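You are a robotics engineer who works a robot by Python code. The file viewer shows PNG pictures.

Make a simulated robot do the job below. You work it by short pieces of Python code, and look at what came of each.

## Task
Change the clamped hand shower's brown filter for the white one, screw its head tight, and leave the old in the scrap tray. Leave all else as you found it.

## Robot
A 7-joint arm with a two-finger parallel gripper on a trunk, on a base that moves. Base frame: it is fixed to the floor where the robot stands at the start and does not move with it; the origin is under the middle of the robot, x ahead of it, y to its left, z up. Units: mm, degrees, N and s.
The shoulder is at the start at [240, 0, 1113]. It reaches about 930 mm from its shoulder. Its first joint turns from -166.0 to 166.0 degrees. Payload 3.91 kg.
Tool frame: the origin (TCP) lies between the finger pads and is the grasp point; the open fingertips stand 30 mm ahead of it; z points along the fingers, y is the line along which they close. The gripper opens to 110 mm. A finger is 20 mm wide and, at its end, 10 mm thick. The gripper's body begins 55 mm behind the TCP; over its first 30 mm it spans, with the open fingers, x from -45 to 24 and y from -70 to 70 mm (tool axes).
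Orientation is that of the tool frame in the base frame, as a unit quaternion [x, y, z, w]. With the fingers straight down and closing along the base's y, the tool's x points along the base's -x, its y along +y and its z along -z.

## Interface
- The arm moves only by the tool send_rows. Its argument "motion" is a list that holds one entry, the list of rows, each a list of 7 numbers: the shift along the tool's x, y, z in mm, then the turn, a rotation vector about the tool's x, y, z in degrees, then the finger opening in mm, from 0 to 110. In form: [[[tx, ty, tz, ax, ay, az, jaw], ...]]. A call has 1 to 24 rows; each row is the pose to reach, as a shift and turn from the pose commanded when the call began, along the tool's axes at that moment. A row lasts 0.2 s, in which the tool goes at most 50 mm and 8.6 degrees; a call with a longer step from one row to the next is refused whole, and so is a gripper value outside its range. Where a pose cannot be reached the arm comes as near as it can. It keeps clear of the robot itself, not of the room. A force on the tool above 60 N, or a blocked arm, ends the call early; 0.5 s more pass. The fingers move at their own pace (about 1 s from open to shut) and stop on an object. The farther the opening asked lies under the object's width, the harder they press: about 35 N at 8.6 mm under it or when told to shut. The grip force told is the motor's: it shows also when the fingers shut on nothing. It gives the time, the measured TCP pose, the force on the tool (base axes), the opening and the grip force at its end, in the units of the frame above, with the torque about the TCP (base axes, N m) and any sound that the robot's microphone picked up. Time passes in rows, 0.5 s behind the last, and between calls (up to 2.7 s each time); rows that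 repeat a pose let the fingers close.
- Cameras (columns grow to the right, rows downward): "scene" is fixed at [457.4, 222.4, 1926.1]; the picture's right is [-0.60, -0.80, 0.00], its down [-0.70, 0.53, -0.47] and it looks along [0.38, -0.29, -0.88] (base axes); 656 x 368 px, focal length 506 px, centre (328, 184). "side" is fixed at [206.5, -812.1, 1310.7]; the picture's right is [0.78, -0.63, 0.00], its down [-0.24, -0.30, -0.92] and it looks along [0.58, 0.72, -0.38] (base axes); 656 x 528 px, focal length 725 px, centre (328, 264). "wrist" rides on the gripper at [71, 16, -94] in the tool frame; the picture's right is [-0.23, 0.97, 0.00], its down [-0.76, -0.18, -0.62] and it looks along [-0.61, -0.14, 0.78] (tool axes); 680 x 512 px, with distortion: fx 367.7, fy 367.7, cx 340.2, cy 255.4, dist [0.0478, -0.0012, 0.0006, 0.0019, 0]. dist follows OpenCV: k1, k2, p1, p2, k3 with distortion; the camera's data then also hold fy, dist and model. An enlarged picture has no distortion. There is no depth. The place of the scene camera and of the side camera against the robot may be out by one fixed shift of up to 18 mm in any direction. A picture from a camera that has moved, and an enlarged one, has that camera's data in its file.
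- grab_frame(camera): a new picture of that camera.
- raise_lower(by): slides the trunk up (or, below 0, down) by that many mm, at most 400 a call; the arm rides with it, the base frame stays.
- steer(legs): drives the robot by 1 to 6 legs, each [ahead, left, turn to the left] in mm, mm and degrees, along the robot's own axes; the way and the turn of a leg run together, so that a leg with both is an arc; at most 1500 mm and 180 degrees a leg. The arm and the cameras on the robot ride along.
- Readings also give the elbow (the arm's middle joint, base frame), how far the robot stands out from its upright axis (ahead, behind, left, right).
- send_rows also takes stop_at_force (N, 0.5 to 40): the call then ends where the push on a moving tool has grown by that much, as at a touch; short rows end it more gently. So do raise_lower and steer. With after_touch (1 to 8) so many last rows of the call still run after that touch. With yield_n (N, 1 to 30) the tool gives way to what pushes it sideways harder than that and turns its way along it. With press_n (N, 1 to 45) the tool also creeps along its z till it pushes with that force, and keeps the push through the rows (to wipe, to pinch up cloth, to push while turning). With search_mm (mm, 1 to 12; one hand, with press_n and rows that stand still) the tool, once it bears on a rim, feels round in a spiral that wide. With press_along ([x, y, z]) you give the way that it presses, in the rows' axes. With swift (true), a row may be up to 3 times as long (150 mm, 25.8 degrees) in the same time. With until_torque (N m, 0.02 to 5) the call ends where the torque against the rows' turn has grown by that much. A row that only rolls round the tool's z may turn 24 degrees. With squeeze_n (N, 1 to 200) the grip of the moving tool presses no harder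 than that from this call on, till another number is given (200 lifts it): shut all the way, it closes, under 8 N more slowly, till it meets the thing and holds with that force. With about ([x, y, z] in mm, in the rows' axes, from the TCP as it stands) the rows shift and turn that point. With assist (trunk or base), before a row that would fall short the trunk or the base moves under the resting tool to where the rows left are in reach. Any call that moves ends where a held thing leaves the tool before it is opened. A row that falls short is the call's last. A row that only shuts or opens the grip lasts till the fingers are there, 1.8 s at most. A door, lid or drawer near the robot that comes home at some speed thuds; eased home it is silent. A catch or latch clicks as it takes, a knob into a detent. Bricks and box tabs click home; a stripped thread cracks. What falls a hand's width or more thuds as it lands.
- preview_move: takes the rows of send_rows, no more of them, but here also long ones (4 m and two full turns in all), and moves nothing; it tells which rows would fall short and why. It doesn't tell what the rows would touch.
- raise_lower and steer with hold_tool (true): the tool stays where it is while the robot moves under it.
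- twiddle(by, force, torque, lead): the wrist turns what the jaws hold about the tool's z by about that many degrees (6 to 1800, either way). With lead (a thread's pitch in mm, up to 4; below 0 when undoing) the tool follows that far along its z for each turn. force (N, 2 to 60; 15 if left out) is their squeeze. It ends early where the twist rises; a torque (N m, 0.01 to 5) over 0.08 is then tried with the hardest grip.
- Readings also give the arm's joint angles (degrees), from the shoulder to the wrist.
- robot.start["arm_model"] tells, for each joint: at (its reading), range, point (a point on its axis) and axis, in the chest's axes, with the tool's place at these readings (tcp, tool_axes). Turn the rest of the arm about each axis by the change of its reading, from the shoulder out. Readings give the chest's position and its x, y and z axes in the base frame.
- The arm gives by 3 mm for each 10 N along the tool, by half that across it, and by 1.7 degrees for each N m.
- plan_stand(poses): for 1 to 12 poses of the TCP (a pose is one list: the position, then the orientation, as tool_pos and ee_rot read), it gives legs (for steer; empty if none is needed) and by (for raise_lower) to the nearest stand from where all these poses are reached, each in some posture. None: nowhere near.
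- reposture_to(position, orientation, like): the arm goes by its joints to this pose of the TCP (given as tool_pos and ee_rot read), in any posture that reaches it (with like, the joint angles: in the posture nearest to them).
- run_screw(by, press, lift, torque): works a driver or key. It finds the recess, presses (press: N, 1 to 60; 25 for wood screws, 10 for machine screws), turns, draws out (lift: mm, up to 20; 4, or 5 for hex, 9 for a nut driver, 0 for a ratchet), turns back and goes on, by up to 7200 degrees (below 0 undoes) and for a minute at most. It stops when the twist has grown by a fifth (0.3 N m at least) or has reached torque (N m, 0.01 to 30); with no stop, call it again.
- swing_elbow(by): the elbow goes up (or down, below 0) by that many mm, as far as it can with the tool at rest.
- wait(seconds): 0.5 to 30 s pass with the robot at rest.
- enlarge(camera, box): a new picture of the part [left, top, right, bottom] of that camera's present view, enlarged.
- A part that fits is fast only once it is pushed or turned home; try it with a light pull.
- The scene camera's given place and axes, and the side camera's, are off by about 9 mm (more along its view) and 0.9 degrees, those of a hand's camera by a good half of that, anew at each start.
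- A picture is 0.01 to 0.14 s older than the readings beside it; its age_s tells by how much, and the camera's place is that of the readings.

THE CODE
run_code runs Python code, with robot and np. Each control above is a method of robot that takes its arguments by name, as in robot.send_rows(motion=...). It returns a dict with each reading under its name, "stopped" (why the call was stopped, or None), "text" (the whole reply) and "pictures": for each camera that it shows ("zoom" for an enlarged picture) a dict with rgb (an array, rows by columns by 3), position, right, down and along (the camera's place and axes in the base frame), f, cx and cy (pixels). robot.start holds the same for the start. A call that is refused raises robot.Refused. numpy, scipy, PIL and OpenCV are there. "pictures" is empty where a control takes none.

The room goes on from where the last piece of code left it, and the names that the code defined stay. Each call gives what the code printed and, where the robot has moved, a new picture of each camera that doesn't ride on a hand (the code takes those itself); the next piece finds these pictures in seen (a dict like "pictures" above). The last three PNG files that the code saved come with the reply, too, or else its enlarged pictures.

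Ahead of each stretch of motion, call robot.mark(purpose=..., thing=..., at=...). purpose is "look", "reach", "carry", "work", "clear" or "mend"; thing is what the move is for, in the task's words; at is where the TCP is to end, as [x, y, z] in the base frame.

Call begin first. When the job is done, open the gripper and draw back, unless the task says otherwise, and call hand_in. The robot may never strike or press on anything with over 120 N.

Request:
begin()

```text
The code runs in /workdir/runs/start0.
time: 0.0
tool_pos: [346.1, -403.4, 1112.7]
ee_rot: [-0.001, 1.0, 0.0, 0.0]
ft_force: [0.8, 0.2, 0.6]
torque: [0.02, 0.02, -0.03]
opening: 110.3
grasp_force: 0.0
joint angles: [13.7, 112.5, 72.8, 111.4, 62.7, 96.6, 49.9]
elbow: [551.2, -112.0, 1259.0]
trunk travel left (down, up): [-628.0, 55.0]
robot x, y, heading: [-2.1, 0.1, -0.2]
stands out: [627.0, 340.0, 340.0, 473.0]
chest position: [139.0, -0.1, 1113.3]
chest axes: [[1.0, 0.0, 0.0], [0.0, 1.0, 0.0], [0.0, 0.0, 1.0]]
at 0 s; pictures: scene, side
```

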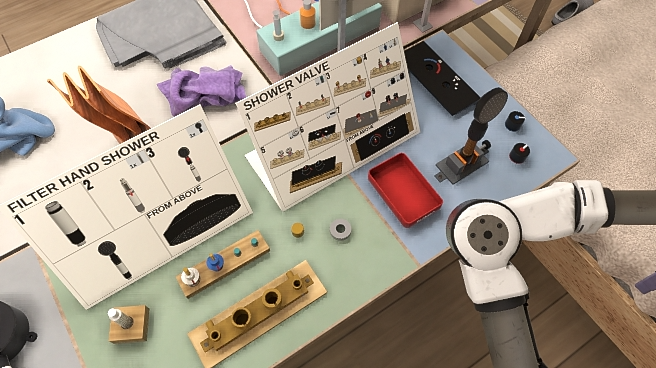

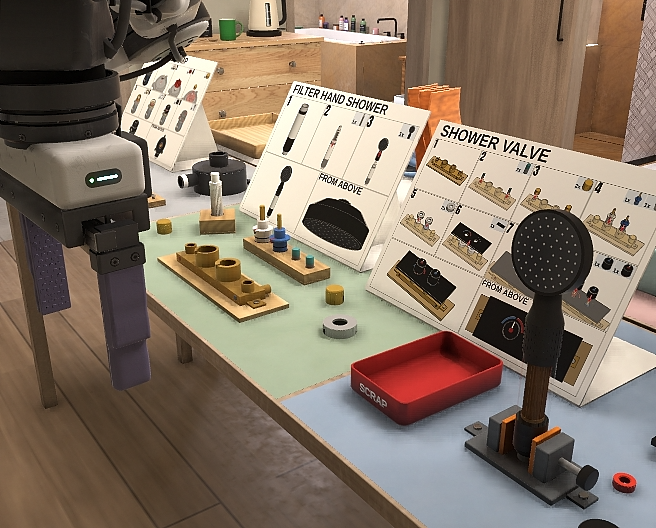

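```python
from PIL import Image
import cv2
print(robot.start.keys())
print(robot.start['arm_model'])
def save(p,name):
    Image.fromarray(np.asarray(p['rgb']).astype(np.uint8)).save(name)
def zoom(cam,box,name):
    r=robot.enlarge(camera=cam,box=box)
    p=r['pictures']['zoom']
    save(p,name)
    return p
z1=zoom('side',[440,190,656,520],'a.png')
z2=zoom('scene',[420,70,550,200],'b.png')
z3=zoom('scene',[0,100,260,310],'c.png')
print({k:v for k,v in z1.items() if k!='rgb'}, z1['rgb'].shape)
```

```text
dict_keys(['stopped', 'text', 'time', 'tool_pos', 'ee_rot', 'ft_force', 'torque', 'opening', 'grasp_force', 'joint angles', 'elbow', 'trunk travel left (down, up)', 'robot x, y, heading', 'stands out', 'chest position', 'chest axes', 'pictures', 'arm_model'])
{'at': [13.7, 112.54, 72.84, 111.35, 62.65, 96.55, 49.91], 'range': [[-164.0, 164.0], [-66.0, 124.0], [-147.0, 147.0], [2.0, 147.0], [-164.0, 164.0], [-115.0, 115.0], [-172.0, 172.0]], 'point': [[100.0, 0.0, 100.0], [100.0, 0.0, 0.0], [196.9, -23.6, 41.4], [411.2, -110.6, 147.6], [362.6, -216.9, 176.9], [206.0, -402.9, 204.8], [206.0, -402.9, 134.8]], 'axis': [[0.0, 0.0, -1.0], [-0.2369, -0.9715, 0.0], [0.8973, -0.2188, 0.3834], [0.286, -0.3734, -0.8825], [-0.6398, -0.76, 0.1142], [0.765, -0.6441, -0.0001], [-0.0002, 0.0, -1.0]], 'slides': [False, False, False, False, False, False, False], 'tcp': [206.0, -402.9, -0.2], 'tool_axes': [[-1.0, 0.0001, 0.0002], [0.0001, 1.0, 0.0], [-0.0002, 0.0, -1.0]]}
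{'position': array([ 206.5, -812.1, 1310.7]), 'right': array([ 0.7765, -0.6301,  0.    ]), 'down': array([-0.2413, -0.2973, -0.9238]), 'along': array([ 0.5821,  0.7173, -0.3829]), 'f': 1160.5, 'cx': 131.2, 'cy': 118.4, 'age_s': 0.086} (528, 656, 3)
at 0 s; pictures: a.png, b.png, c.png
```

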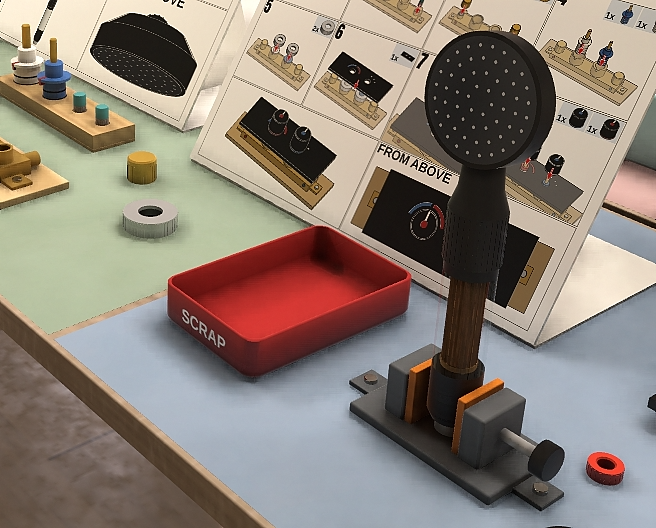

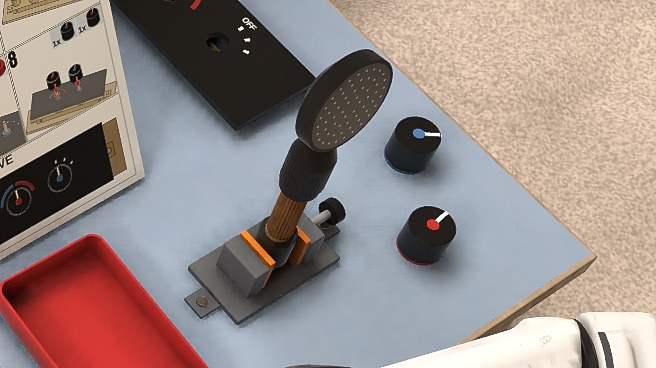

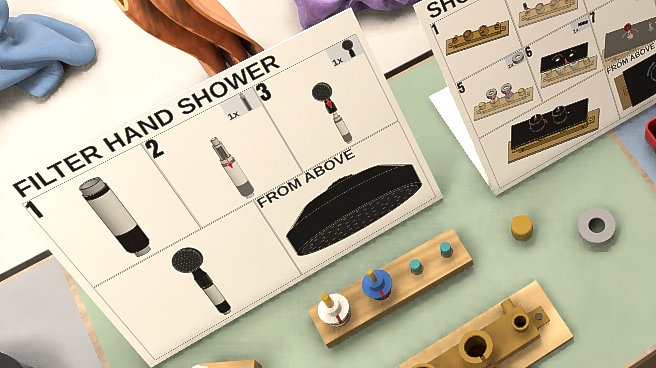

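```python
z1=zoom('scene',[20,120,200,260],'a.png')
z2=zoom('scene',[90,290,170,350],'b.png')
z3=zoom('side',[180,160,260,240],'c.png')
```

```text
at 0 s; pictures: a.png, b.png, c.png
```

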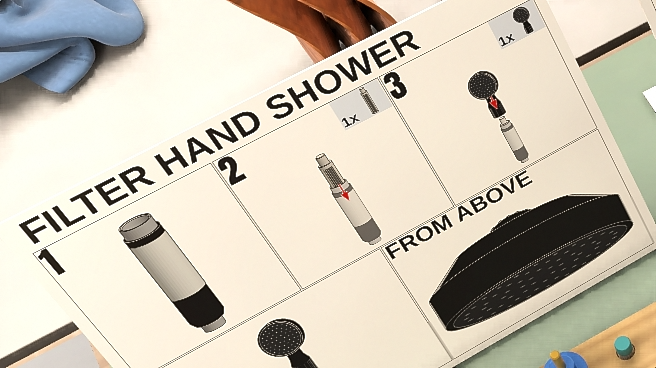

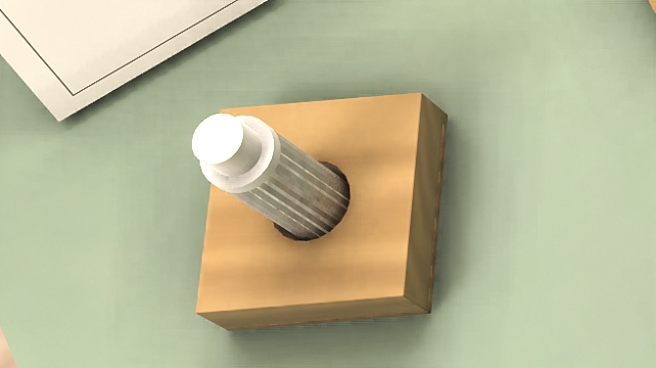

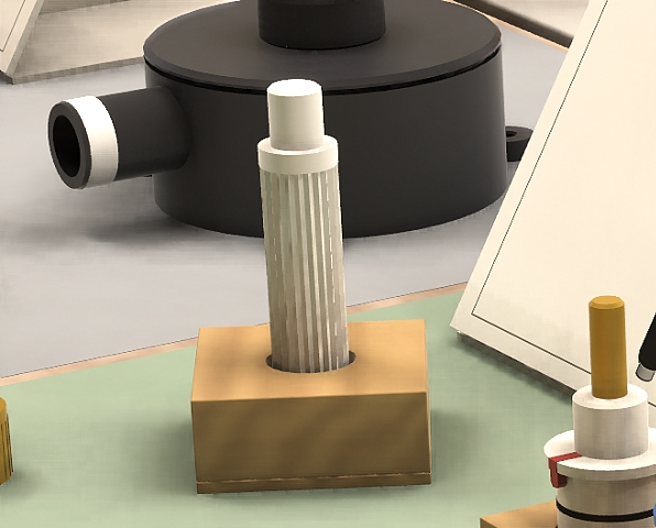

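```python
z1=zoom('side',[270,90,410,210],'a.png')
z2=zoom('side',[490,340,590,470],'b.png')
z3=zoom('side',[490,200,610,380],'c.png')
```

```text
at 0 s; pictures: a.png, b.png, c.png
```

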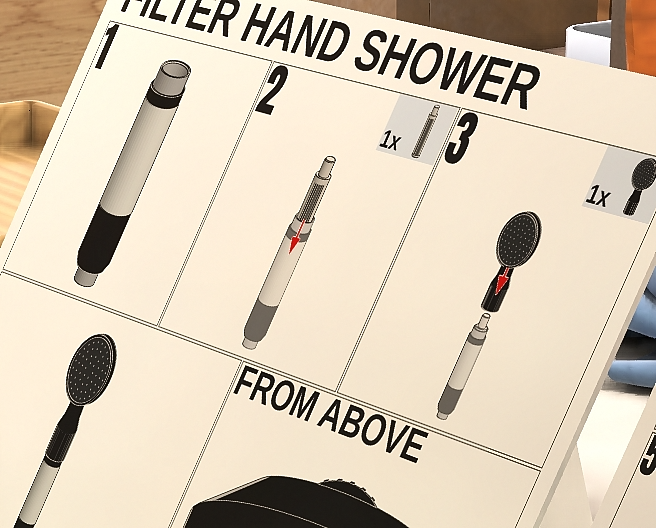

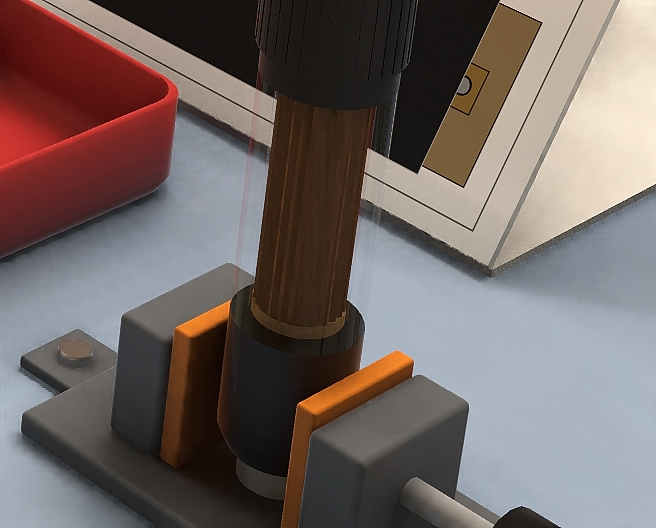

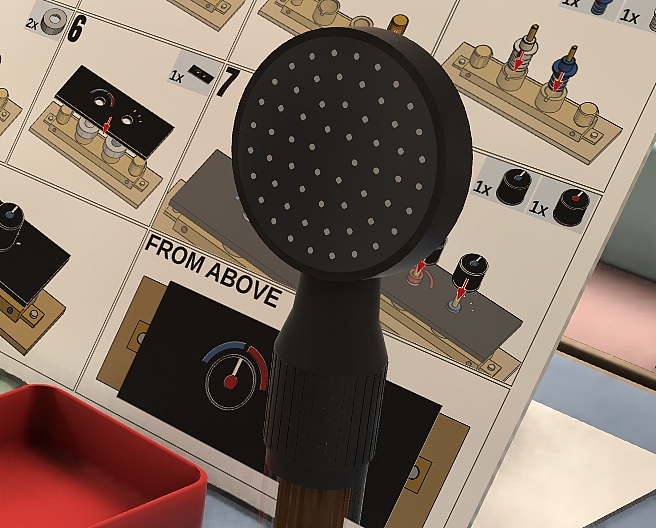

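```python
P={c:robot.grab_frame(camera=c)['pictures'][c] for c in ['scene','side','wrist']}
for c in P: print(c,{k:v for k,v in P[c].items() if k!='rgb'})
save(P['wrist'],'a.png')
def ray(p,u,v):
    x=(u-p['cx'])/p['f']; y=(v-p['cy'])/p.get('fy',p['f'])
    if 'dist' in p and p['dist'] is not None:
        K=np.array([[p['f'],0,p['cx']],[0,p.get('fy',p['f']),p['cy']],[0,0,1]])
        x,y=cv2.undistortPoints(np.array([[[u,v]]],float),K,np.array(p['dist'],float))[0,0]
    d=np.array(p['along'])+x*np.array(p['right'])+y*np.array(p['down'])
    return np.array(p['position'],float),d/np.linalg.norm(d)
def tri(*rays):
    A=np.zeros((3,3));b=np.zeros(3)
    for o,d in rays:
        M=np.eye(3)-np.outer(d,d);A+=M;b+=M@o
    X=np.linalg.solve(A,b)
    return X,[np.linalg.norm(np.cross(X-o,d)) for o,d in rays]
def onz(p,u,v,z):
    o,d=ray(p,u,v); return o+d*(z-o[2])/d[2]
def proj(p,X):
    X=np.asarray(X,float)-np.array(p['position'])
    z=X@np.array(p['along']);x=X@np.array(p['right'])/z;y=X@np.array(p['down'])/z
    if 'dist' in p and p['dist'] is not None:
        k1,k2,p1,p2,k3=p['dist'];r2=x*x+y*y
        s=1+k1*r2+k2*r2*r2+k3*r2**3
        x,y=x*s+2*p1*x*y+p2*(r2+2*x*x),y*s+p1*(r2+2*y*y)+2*p2*x*y
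    return np.array([p['cx']+p['f']*x,p['cy']+p.get('fy',p['f'])*y]).T
S,D=P['scene'],P['side']
for n,a,b in [('white top',(114,312.6),(214.4,173.4)),('head centre',(490,105),(551,251)),('grey ring',(340.5,228),(340,322)),('brass cap',(297.5,227.5),(334.5,288)),('vise bolt',(443,176.5),(477,427)),('tray far corner',(402,153),(446,331))]:
    print(n,tri(ray(S,*a),ray(D,*b)))
z2=zoom('scene',[455,80,525,160],'b.png')
z3=zoom('scene',[360,20,600,240],'c.png')
```

```text
scene {'position': array([ 457.4,  222.4, 1926.1]), 'right': array([-0.602 , -0.7985,  0.    ]), 'down': array([-0.7028,  0.5299, -0.4747]), 'along': array([ 0.3791, -0.2858, -0.8801]), 'f': 505.5, 'cx': 328.0, 'cy': 184.0, 'age_s': 0.079}
side {'position': array([ 206.5, -812.1, 1310.7]), 'right': array([ 0.7765, -0.6301,  0.    ]), 'down': array([-0.2413, -0.2973, -0.9238]), 'along': array([ 0.5821,  0.7173, -0.3829]), 'f': 725.3, 'cx': 328.0, 'cy': 264.0, 'age_s': 0.086}
wrist {'position': array([ 274.1, -385.5, 1206.7]), 'right': array([ 2.270e-01,  9.739e-01, -4.000e-04]), 'down': array([ 0.7618, -0.1773,  0.6231]), 'along': array([ 0.6067, -0.1418, -0.7822]), 'f': 367.7, 'cx': 340.2, 'cy': 255.4, 'fy': 367.7, 'dist': array([ 0.0478, -0.0012,  0.0006,  0.0019,  0.    ]), 'model': 'radial', 'age_s': 0.096}
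white top (array([910.17820609, 409.32867754, 927.93340288]), [np.float64(1.1470852110710483), np.float64(1.147085211071149)])
head centre (array([ 775.06494095, -448.51410586, 1059.10871014]), [np.float64(0.9401001596281131), np.float64(0.9401001596280869)])
grey ring (array([818.50851463, -86.94249549, 825.88438341]), [np.float64(0.7787972490766812), np.float64(0.7787972490771722)])
brass cap (array([876.68471087,  -4.43542687, 835.05703312]), [np.float64(1.2629696596537738), np.float64(1.2629696596535833)])
vise bolt (array([ 777.22977033, -379.52324313,  820.44949914]), [np.float64(0.03702499882634829), np.float64(0.03702499882628947)])
tray far corner (array([ 842.41031435, -289.43094746,  897.24915726]), [np.float64(20.20462414010333), np.float64(20.20462414010336)])
at 0 s; pictures: a.png, b.png, c.png
```

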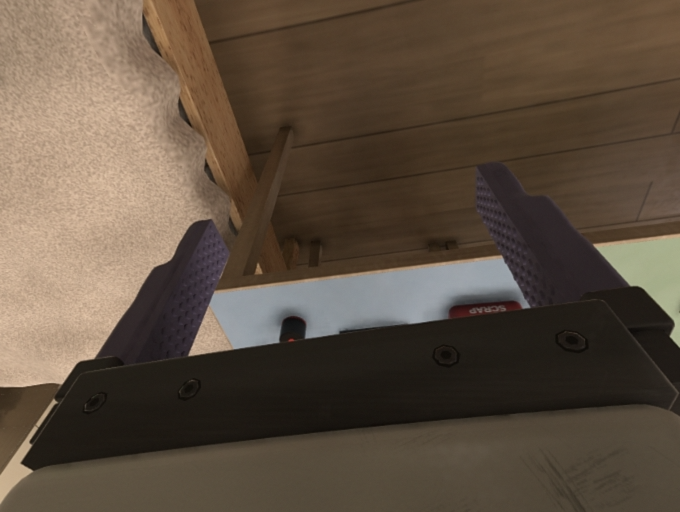

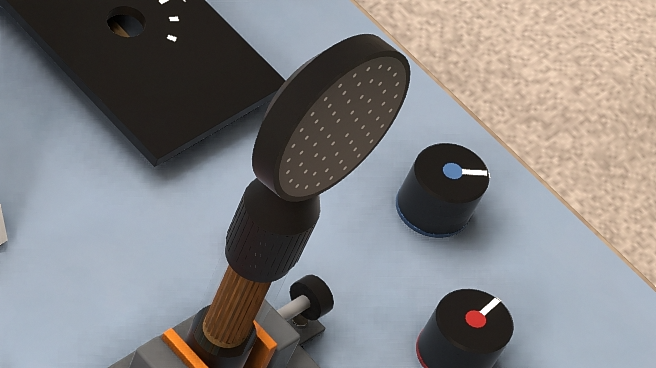

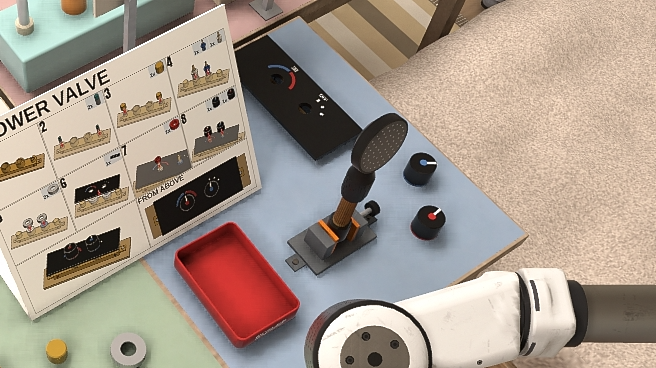

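```python
hs=zoom('scene',[465,84,515,128],'a.png')
hd=zoom('side',[503,203,603,303],'b.png')
for p in (hs,hd): print({k:v for k,v in p.items() if k!='rgb'})
def up(p,name,k=2,box=None):
    im=Image.fromarray(np.asarray(p['rgb']).astype(np.uint8))
    if box: im=im.crop(box)
    im=im.resize((im.width*k,im.height*k),Image.BICUBIC)
    a=np.asarray(im).astype(float)
    a=255*(a/255)**0.55
    Image.fromarray(a.astype(np.uint8)).save(name)
up(hs,'a.png');up(hd,'b.png')
```

```text
{'position': array([ 457.4,  222.4, 1926.1]), 'right': array([-0.602 , -0.7985,  0.    ]), 'down': array([-0.7028,  0.5299, -0.4747]), 'along': array([ 0.3791, -0.2858, -0.8801]), 'f': 4228.1, 'cx': -1026.9, 'cy': 836.4, 'age_s': 0.079}
{'position': array([ 206.5, -812.1, 1310.7]), 'right': array([ 0.7765, -0.6301,  0.    ]), 'down': array([-0.2413, -0.2973, -0.9238]), 'along': array([ 0.5821,  0.7173, -0.3829]), 'f': 3829.8, 'cx': -860.0, 'cy': 322.1, 'age_s': 0.086}
at 0 s; pictures: a.png, b.png
```

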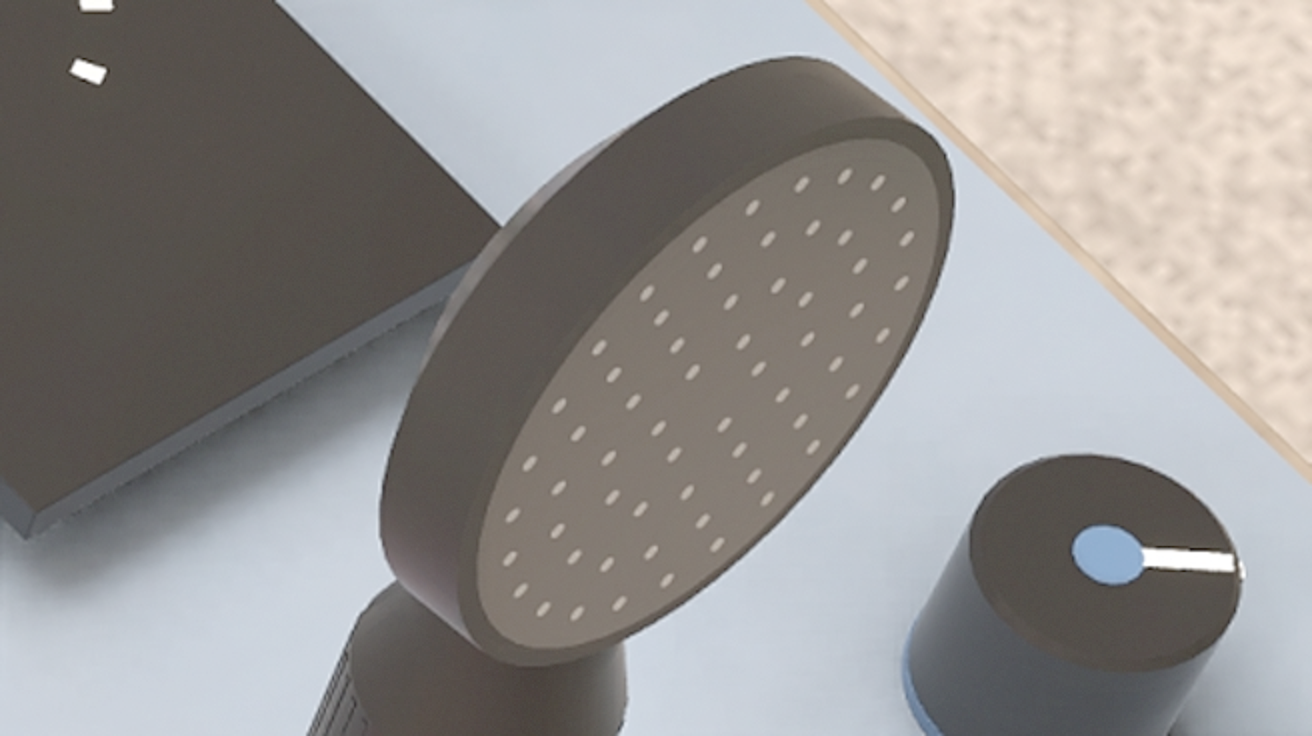

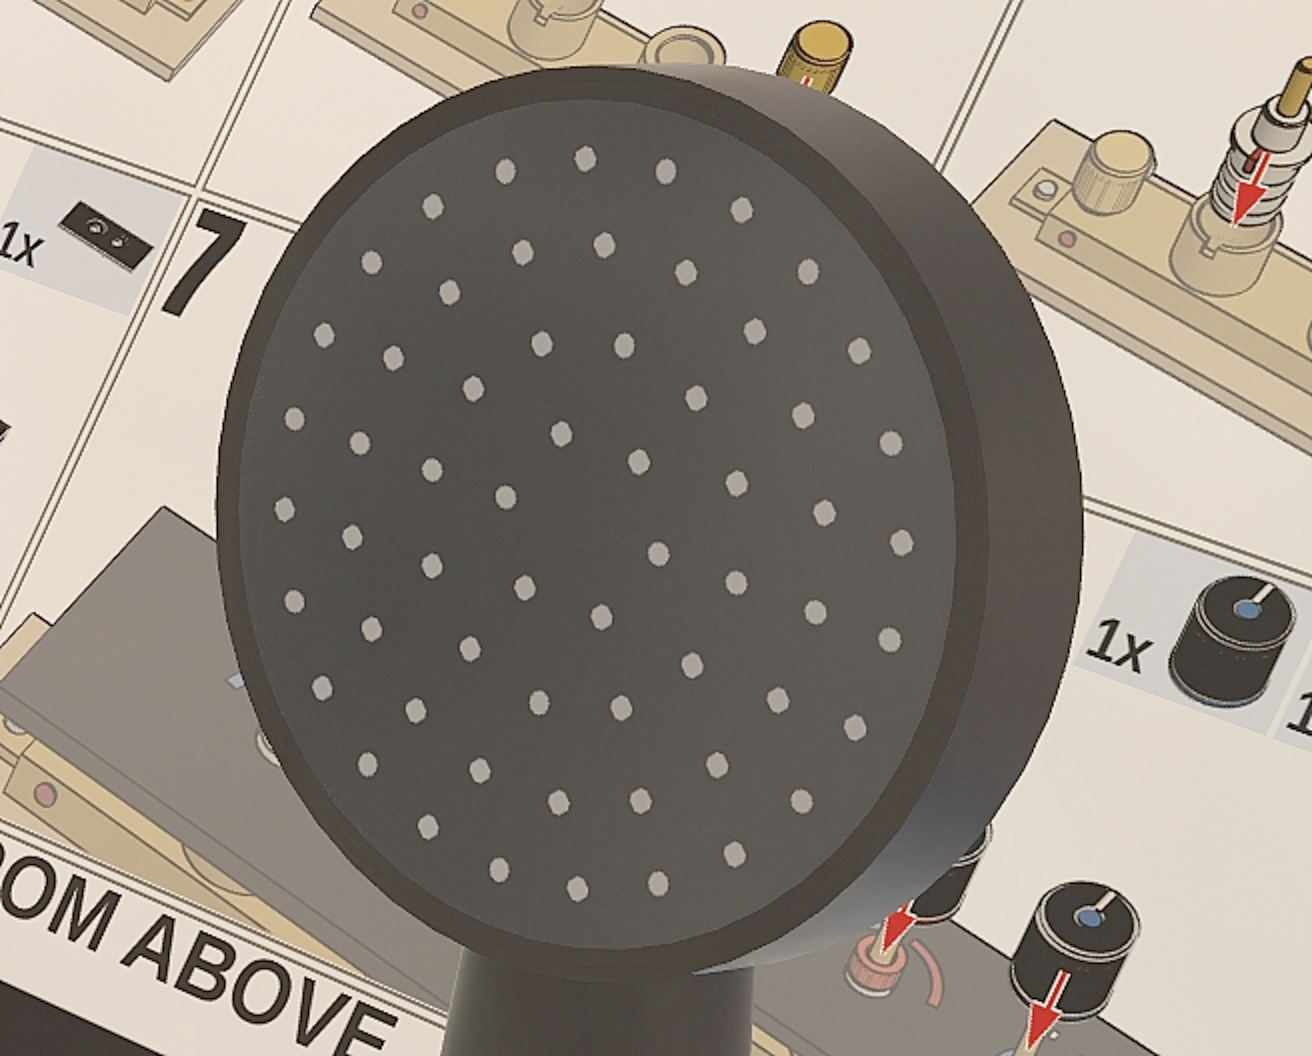

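```python
from scipy import ndimage as ndi
from scipy.optimize import least_squares
from scipy.spatial.transform import Rotation as Rot
def dots(p,poly):
    g=np.asarray(p['rgb']).astype(float).mean(2)
    bg=ndi.median_filter(g,31)
    m=np.zeros(g.shape,np.uint8);cv2.fillPoly(m,[np.array(poly,np.int32)//2],1)
    d=(g-bg)*m
    l,n=ndi.label(d>35)
    out=[]
    for i in range(1,n+1):
        if (l==i).sum()>8:
            y,x=ndi.center_of_mass(l==i);out.append((x+.5,y+.5))
    return np.array(out)
ds=dots(hs,[(490,560),(520,430),(640,260),(760,170),(860,150),(925,180),(925,270),(870,400),(770,530),(650,620),(550,640),(505,610)])
dd=dots(hd,[(260,500),(290,320),(400,180),(580,120),(760,180),(880,330),(935,520),(900,720),(780,870),(600,930),(420,860),(290,690)])
print(len(ds),len(dd))
# model: rings 6,12,18,24
def model(q):
    c=q[:3];az,el=q[3:5];n=np.array([np.cos(az)*np.cos(el),np.sin(az)*np.cos(el),np.sin(el)])
    a=np.cross([0,0,1],n);a/=np.linalg.norm(a);b=np.cross(n,a)
    return c,n,a,b
def resid(q,views):
    c,n,a,b=model(q);out=[]
    for p,pts in views:
        rr=[]
        for u,v in pts:
            o,d=ray(p,u,v);X=o+d*((c-o)@n)/(d@n);rr.append(np.linalg.norm(X-c))
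        rr=np.sort(rr);k=np.array([1]*6+[2]*12+[3]*18+[4]*24)
        out+=list(rr-k*q[5])
    return np.array(out)
r=least_squares(resid,[768,-452,1060,np.radians(190),0.1,8],args=([(hs,ds),(hd,dd)],))
print(r.x[:3],np.degrees(r.x[3:5]),r.x[5],np.std(r.fun))
q0=r.x
for v in [(hs,ds),(hd,dd)]:
    r=least_squares(lambda q:resid(np.r_[q,q0[5]],[v]),q0[:5])
    print(r.x[:3],np.degrees(r.x[3:5]),np.std(r.fun))
ns=zoom('scene',[450,115,500,175],'a.png')
nd=zoom('side',[495,285,595,385],'b.png')
nd2=zoom('side',[485,360,585,460],'c.png')
up(ns,'a.png');up(nd,'b.png');up(nd2,'c.png')
```

```text
60 60
[ 766.26048282 -448.53006766 1059.34370003] [176.44801116  10.20176837] 8.257030691228385 0.5089950789521961
[ 765.00876336 -445.99030944 1063.50085043] [176.5548995   10.09163032] 0.3031864646787909
[ 767.85294731 -447.13967166 1058.12026805] [176.7890758    9.95759812] 0.3010164088124894
at 0 s; pictures: a.png, b.png, c.png
```

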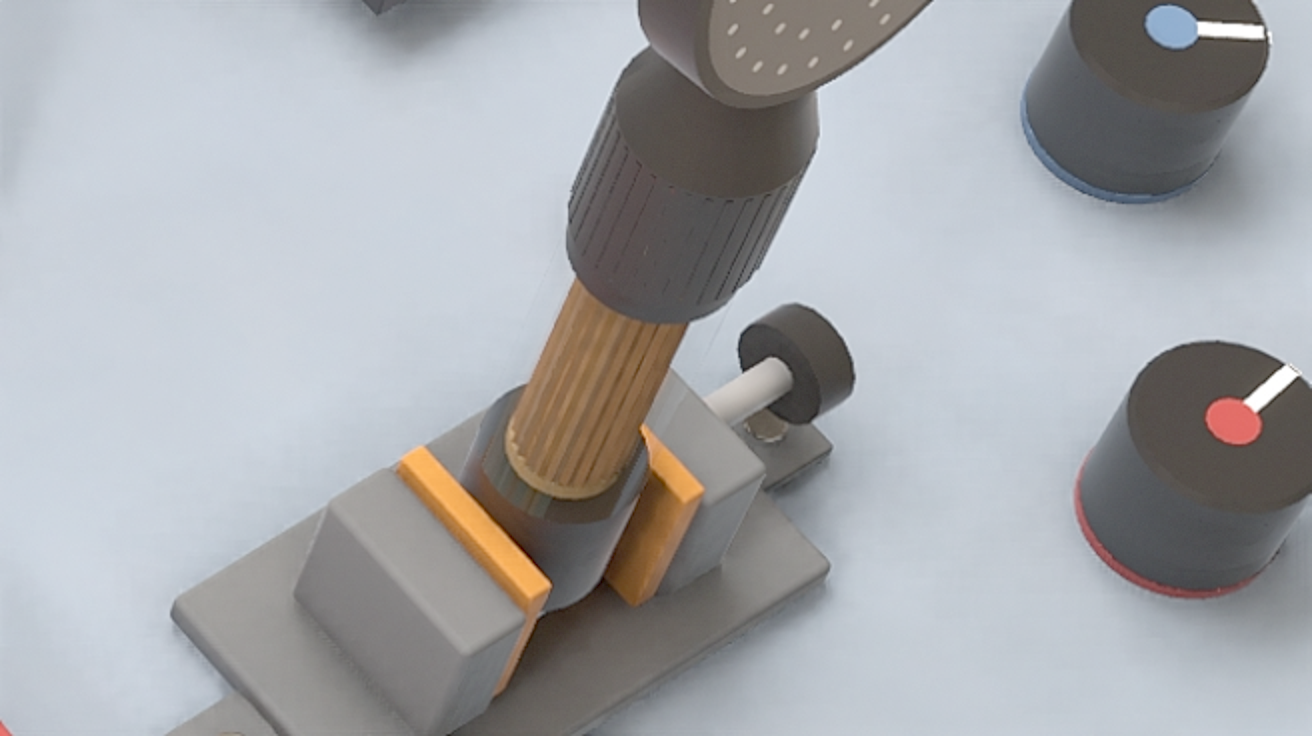

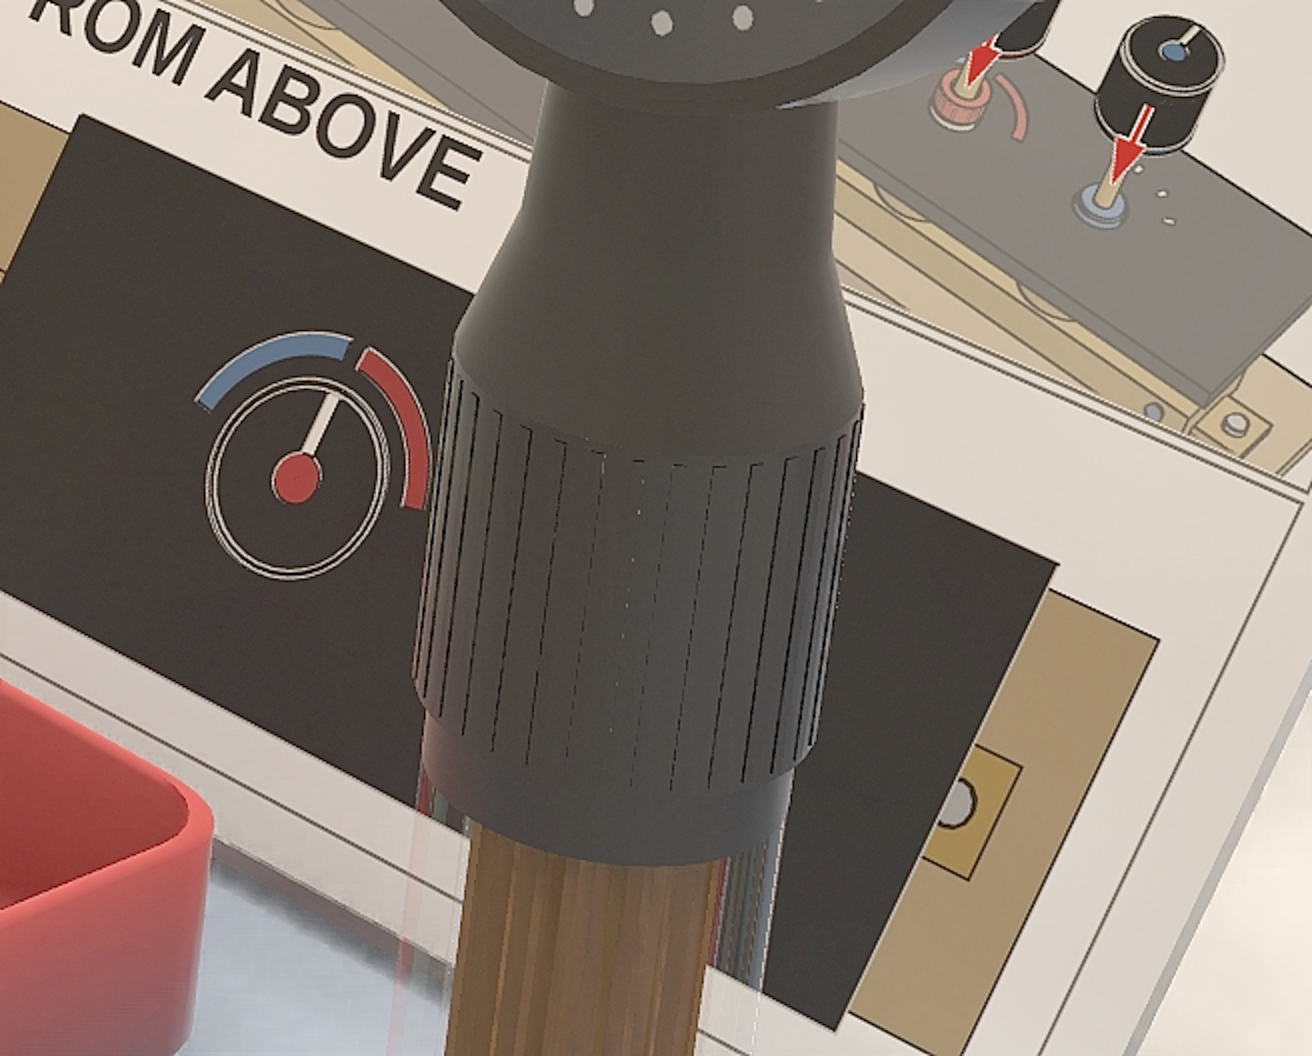

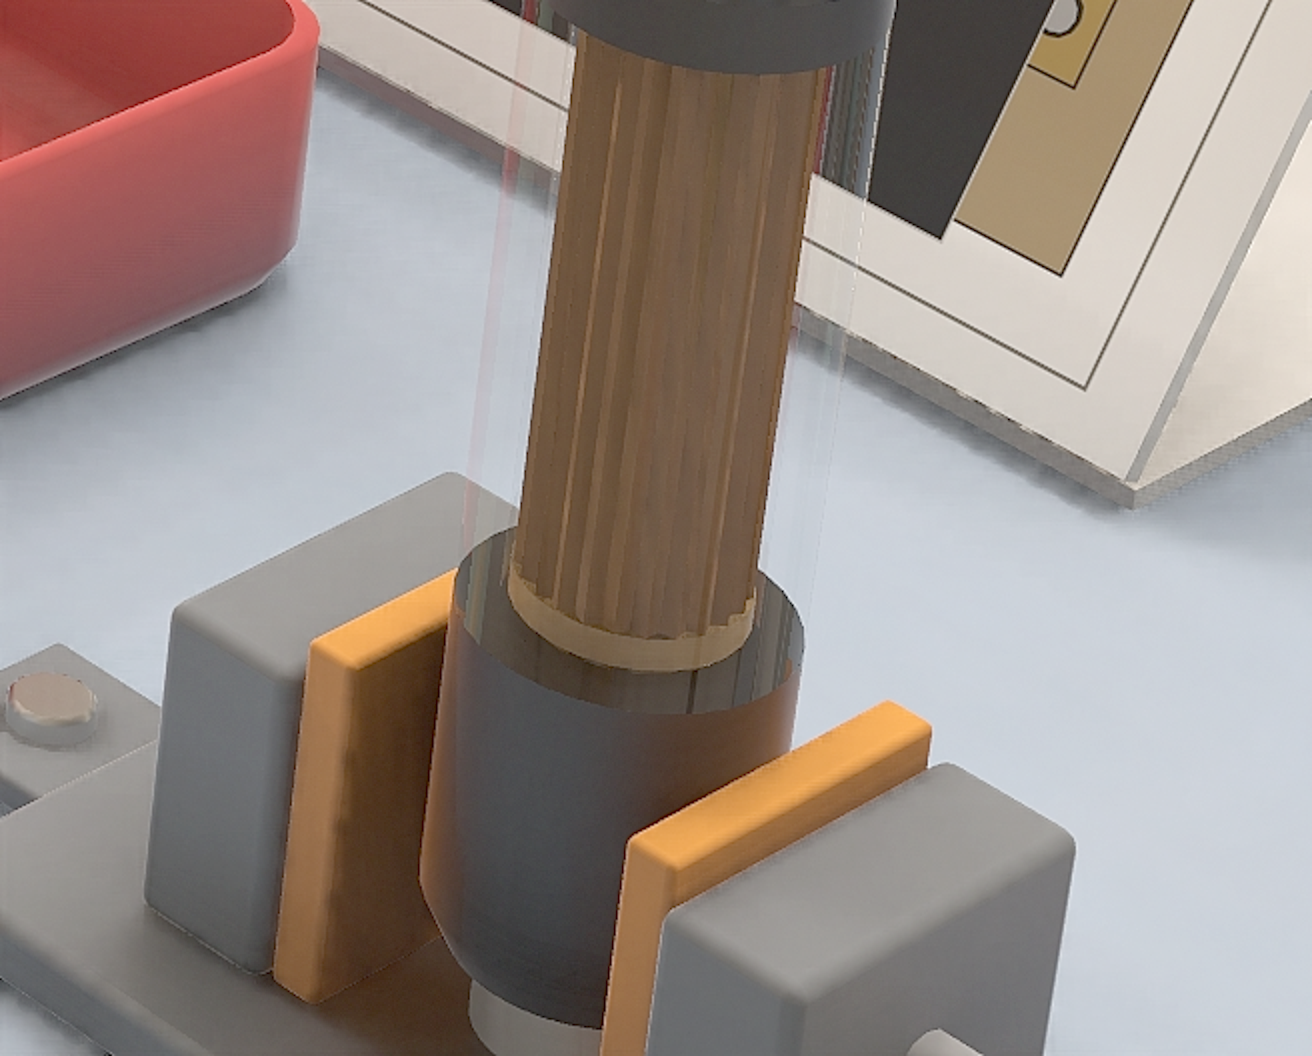

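```python
def circ_res(p,pts,c,n,rad,k=2):
    out=[]
    for u,v in pts:
        o,d=ray(p,u/k,v/k);X=o+d*((c-o)@n)/(d@n);out.append(np.linalg.norm(X-c)-rad)
    return out
Z=np.array([0,0,1.])
def fitc(views,init,n=Z,k=2):
    r=least_squares(lambda q:np.concatenate([circ_res(p,pts,q[:3],n,q[3],k) for p,pts in views]),init)
    return np.round(r.x,1),round(np.std(r.fun),2)
print('base top',fitc([(nd2,[(455,590),(470,553),(510,527),(465,640),(520,682),(600,708),(680,714),(750,703),(795,670),(804,640),(790,597),(760,571)]),(ns,[(525,385),(495,402),(480,440),(492,485),(530,513),(580,523),(625,505),(648,470),(648,445)])],[775,-448,870,17]))
print('collar top',fitc([(nd,[(455,340),(478,408),(530,430),(604,455),(675,464),(750,464),(820,448),(863,400)]),(ns,[(614,100),(625,140),(660,175),(700,192),(750,198),(790,186),(812,160),(818,130)])],[775,-448,990,18]))
print('collar bottom',fitc([(nd,[(413,680),(440,720),(492,753),(567,777),(632,789),(709,790),(772,775),(812,745)]),(ns,[(568,210),(578,245),(605,278),(650,299),(700,302),(740,288),(760,265)])],[775,-448,950,18]))
print('ring bottom',fitc([(nd,[(422,755),(440,795),(480,825),(550,853),(640,866),(720,860),(770,838),(787,812)]),(ns,[(567,240),(578,278),(610,308),(660,323),(700,318),(730,300)])],[775,-448,940,17]))
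c,n,a,b=model(q0)
print('face rim',fitc([(hd,[(217,500),(250,310),(330,190),(450,98),(580,67),(740,105),(870,215),(960,380),(989,540),(960,740),(850,900),(700,975),(460,945),(330,830),(245,670)]),(hs,[(460,590),(480,645),(530,666),(620,643),(760,545),(880,400),(945,260),(954,180),(920,125),(870,117),(760,160),(620,270),(510,430)])],[766,-448,1059,42],n=n))
print('back rim',fitc([(hd,[(700,68),(830,95),(940,170),(1030,290),(1075,430),(1083,540),(1060,700),(995,820)]),(hs,[(380,520),(395,440),(430,360),(520,230),(630,128),(720,75),(800,56),(395,575)])],[780,-448,1057,42],n=n))
print(c,n)
for nme,a_,b_ in [('vise corner',(468,660),(283,680)),('orange corner', (529,601),(355,668)),('orange 2',(702,485),(676,872))]:
    print(nme,tri(ray(ns,a_[0]/2,a_[1]/2),ray(nd2,b_[0]/2,b_[1]/2)))
```

```text
base top (array([ 777.8, -448.8,  869.1,   17. ]), np.float64(0.35))
collar top (array([ 777.7, -449.5,  984.2,   18.3]), np.float64(0.63))
collar bottom (array([ 778. , -449.2,  950.1,   18.6]), np.float64(0.3))
ring bottom (array([ 778. , -449.1,  940.9,   16.8]), np.float64(0.22))
face rim (array([ 766.5, -448.8, 1059.1,   41. ]), np.float64(0.62))
back rim (array([ 780.9, -449.7, 1056.7,   40.3]), np.float64(0.39))
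[ 766.26048282 -448.53006766 1059.34370003] [-0.98229951  0.06097471  0.17711512]
vise corner (array([ 763.8831978 , -415.43880001,  847.36421331]), [np.float64(3.675207593354457), np.float64(3.675207593354203)])
orange corner (array([ 761.8160184 , -427.34324878,  857.31218341]), [np.float64(1.617910153021201), np.float64(1.6179101530210007)])
orange 2 (array([ 757.72909652, -470.82249758,  860.40750682]), [np.float64(0.4544079733305506), np.float64(0.45440797333060357)])
at 0 s; pictures: none, as the robot has not moved
```

```python
def topview(p,z,x0,x1,y0,y1,s=1.0,name='a.png'):
    xs=np.arange(x1,x0,-1/s);ys=np.arange(y1,y0,-1/s)
    X,Y=np.meshgrid(xs,ys,indexing='ij')
    uv=proj(p,np.c_[X.ravel(),Y.ravel(),np.full(X.size,z)]).astype(np.float32)-.5
    im=cv2.remap(np.asarray(p['rgb']).astype(np.uint8),uv[:,0].reshape(X.shape),uv[:,1].reshape(X.shape),cv2.INTER_CUBIC)
    for x in range(int(np.ceil(x0/100))*100,x1,100):
        r=int((x1-x)*s);cv2.line(im,(0,r),(im.shape[1],r),(255,255,0),1);cv2.putText(im,str(x),(2,r-2),0,.45,(255,0,0),1)
    for y in range(int(np.ceil(y0/100))*100,y1,100):
        c=int((y1-y)*s);cv2.line(im,(c,0),(c,im.shape[0]),(255,255,0),1);cv2.putText(im,str(y),(c+2,12),0,.45,(255,0,0),1)
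    Image.fromarray(im).save(name)
print('card corner',tri(ray(S,422.7,133),ray(nd2,1135/2,508/2)))
topview(S,812,500,1150,-750,550)
topview(S,0,100,1200,-1300,500,0.6,'b.png')
qd=[0,1,0,0]
print(robot.plan_stand(poses=[[778,-449,1058]+qd,[778,-449,1150]+qd,[910,409,940]+qd,[910,409,1050]+qd,[780,-280,880]+qd,[700,-420,920]+qd]))
g0=zoom('side',[0,170,200,400],'c.png')
```

```text
card corner (array([ 907.14478626, -429.40680766,  816.94139217]), [np.float64(0.3266006907690449), np.float64(0.32660069076878406)])
{'stopped': None, 'text': 'legs: [[300.0, 0.0, 0.0]]\nby: 0.0', 'legs': [[300.0, 0.0, 0.0]], 'by': 0.0, 'pictures': {}}
at 0 s; pictures: scene, side, a.png, b.png, c.png
```

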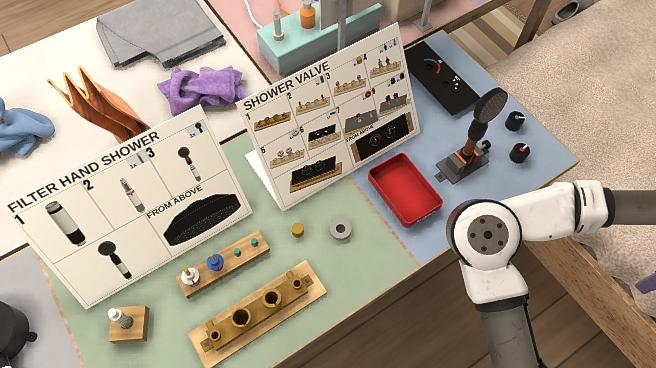

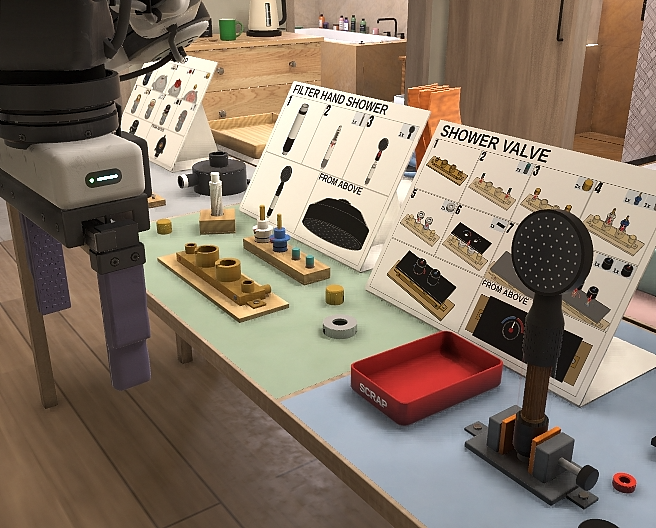

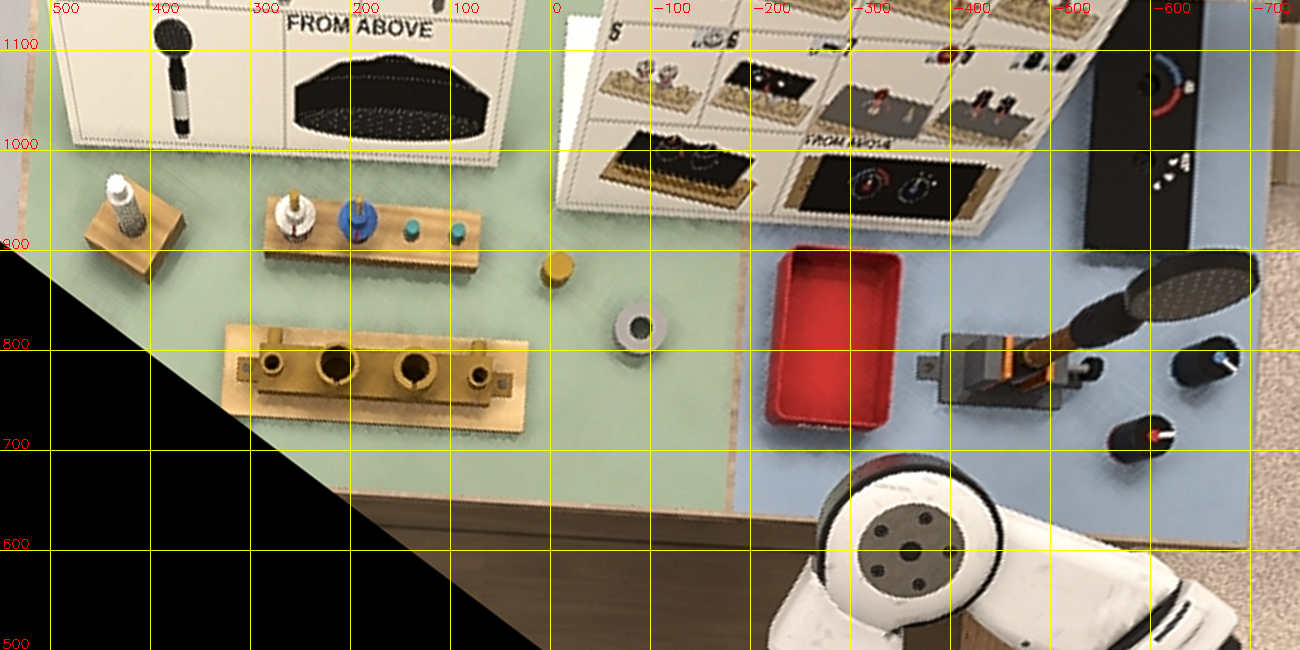

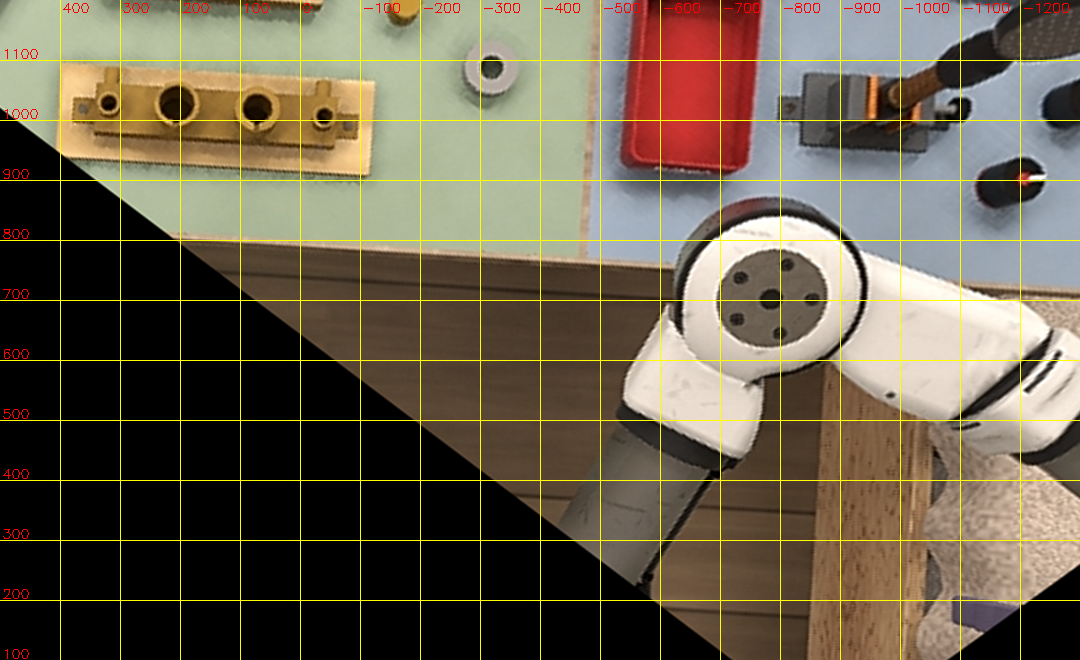

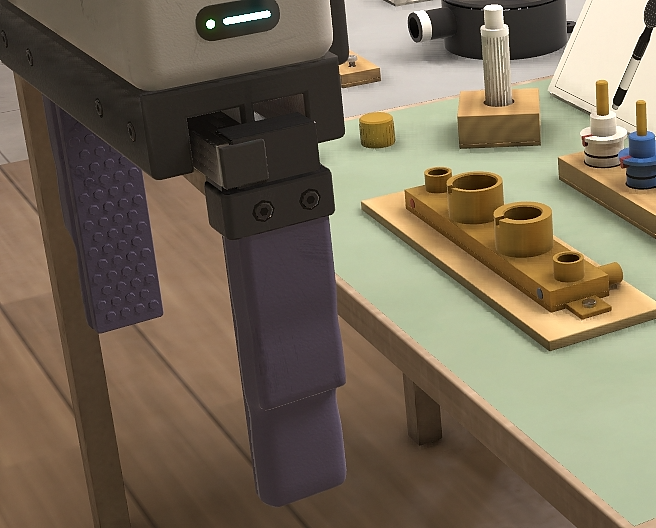

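```python
st=robot.start
def TR(r): return np.array(r['tool_pos'],float),Rot.from_quat(r['ee_rot'])
t,R=TR(st)
im=np.asarray(g0['rgb']).astype(np.uint8).copy()
im=cv2.resize(im,None,fx=2,fy=2,interpolation=cv2.INTER_CUBIC)
im=(255*(im/255)**.6).astype(np.uint8)
for sy in (1,-1):
    pts=np.array([[10,55*sy,30],[-10,55*sy,30],[-10,65*sy,30],[10,65*sy,30]])
    uv=proj(g0,t+R.apply(pts))*2;print(uv)
    cv2.polylines(im,[uv.astype(np.int32)],True,(0,255,0),1)
Image.fromarray(im).save('a.png')
am=st['arm_model']
def fk(q):
    Rr=Rot.identity();tt=np.zeros(3)
    pts=[]
    for i in range(7):
        ax=np.array(am['axis'][i]);pt=np.array(am['point'][i])
        pts.append(Rr.apply(pt)+tt)
        Ri=Rot.from_rotvec(ax*np.radians(q[i]-am['at'][i]));ti=pt-Ri.apply(pt)
        tt=Rr.apply(ti)+tt;Rr=Rr*Ri
    return Rr.apply(am['tcp'])+tt,Rr*Rot.from_matrix(np.array(am['tool_axes']).T),pts
def Rd(yaw): return Rot.from_euler('z',yaw,degrees=True)*Rot.from_quat([0,1,0,0])
def ik(p,R,chest,qi):
    lo,hi=np.array(am['range']).T
    def f(q):
        t,Rr,_=fk(q);return np.r_[t+chest-p,300*(Rr*R.inv()).as_rotvec(),0.05*(q-qi)]
    r=least_squares(f,np.clip(qi,lo+.1,hi-.1),bounds=(lo,hi));return r.x,np.linalg.norm(r.fun[:6])
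for dx in (200,240):
    ch=np.array([139+dx,0,1113.]);q=np.array(am['at'])
    for p,yaw in [([778,-449,1150],-3.5),([778,-449,1058],-3.5),([690,-420,920],0),([800,-275,900],0),([800,0,1050],0),([910,409,1050],0),([910,409,940],0)]:
        q,e=ik(np.array(p),Rd(yaw),ch,q);print(dx,p,np.round(q),round(e,1),np.round(fk(q)[2][3]+ch))
```

```text
[[217.58711151 710.83474391]
 [349.10143764 672.62557088]
 [324.30053135 650.04143643]
 [194.08463085 687.1814172 ]]
[[ 529.45611614 1024.70541836]
 [ 676.66579585  970.91134407]
 [ 712.52275393 1003.56331061]
 [ 563.75997341 1059.22944818]]
200 [778, -449, 1150] [ 12. 111.  79.  76.  72. 105.  91.] 0.1 [ 758. -104. 1248.]
200 [778, -449, 1058] [  9. 104.  83.  84.  76.  98.  88.] 0.0 [ 777.  -92. 1205.]
200 [690, -420, 920] [  6.  95.  92. 106.  86.  87.  68.] 0.0 [ 792.  -73. 1143.]
200 [800, -275, 900] [-19.  94.  94. 113.  88.  85.  86.] 0.0 [ 790.   85. 1137.]
200 [800, 0, 1050] [-63.  95.  68. 126.  73. 105. 113.] 0.0 [ 631.  304. 1154.]
200 [910, 409, 1050] [-78.  95.  76.  79.  90. 104. 172.] 52.2 [ 547.  343. 1155.]
200 [910, 409, 940] [-80.  94.  90.  82.  90.  90. 172.] 46.1 [ 537.  347. 1135.]
240 [778, -449, 1150] [ 12. 111.  77.  82.  70. 105.  85.] 0.0 [ 797. -103. 1251.]
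240 [778, -449, 1058] [ 10. 104.  82.  90.  75.  97.  82.] 0.0 [ 815.  -94. 1207.]
240 [690, -420, 920] [  8.  95.  92. 110.  86.  86.  62.] 0.0 [ 829.  -87. 1145.]
240 [800, -275, 900] [-19.  95.  94. 120.  88.  84.  80.] 0.0 [ 830.   84. 1140.]
240 [800, 0, 1050] [-65.  92.  65. 133.  71. 107. 109.] 0.0 [ 659.  313. 1141.]
240 [910, 409, 1050] [-83.  94.  73.  85.  90. 106. 172.] 45.5 [ 556.  352. 1145.]
240 [910, 409, 940] [-86.  93.  89.  88.  90.  91. 172.] 40.8 [ 542.  356. 1133.]
at 0 s; pictures: a.png
```

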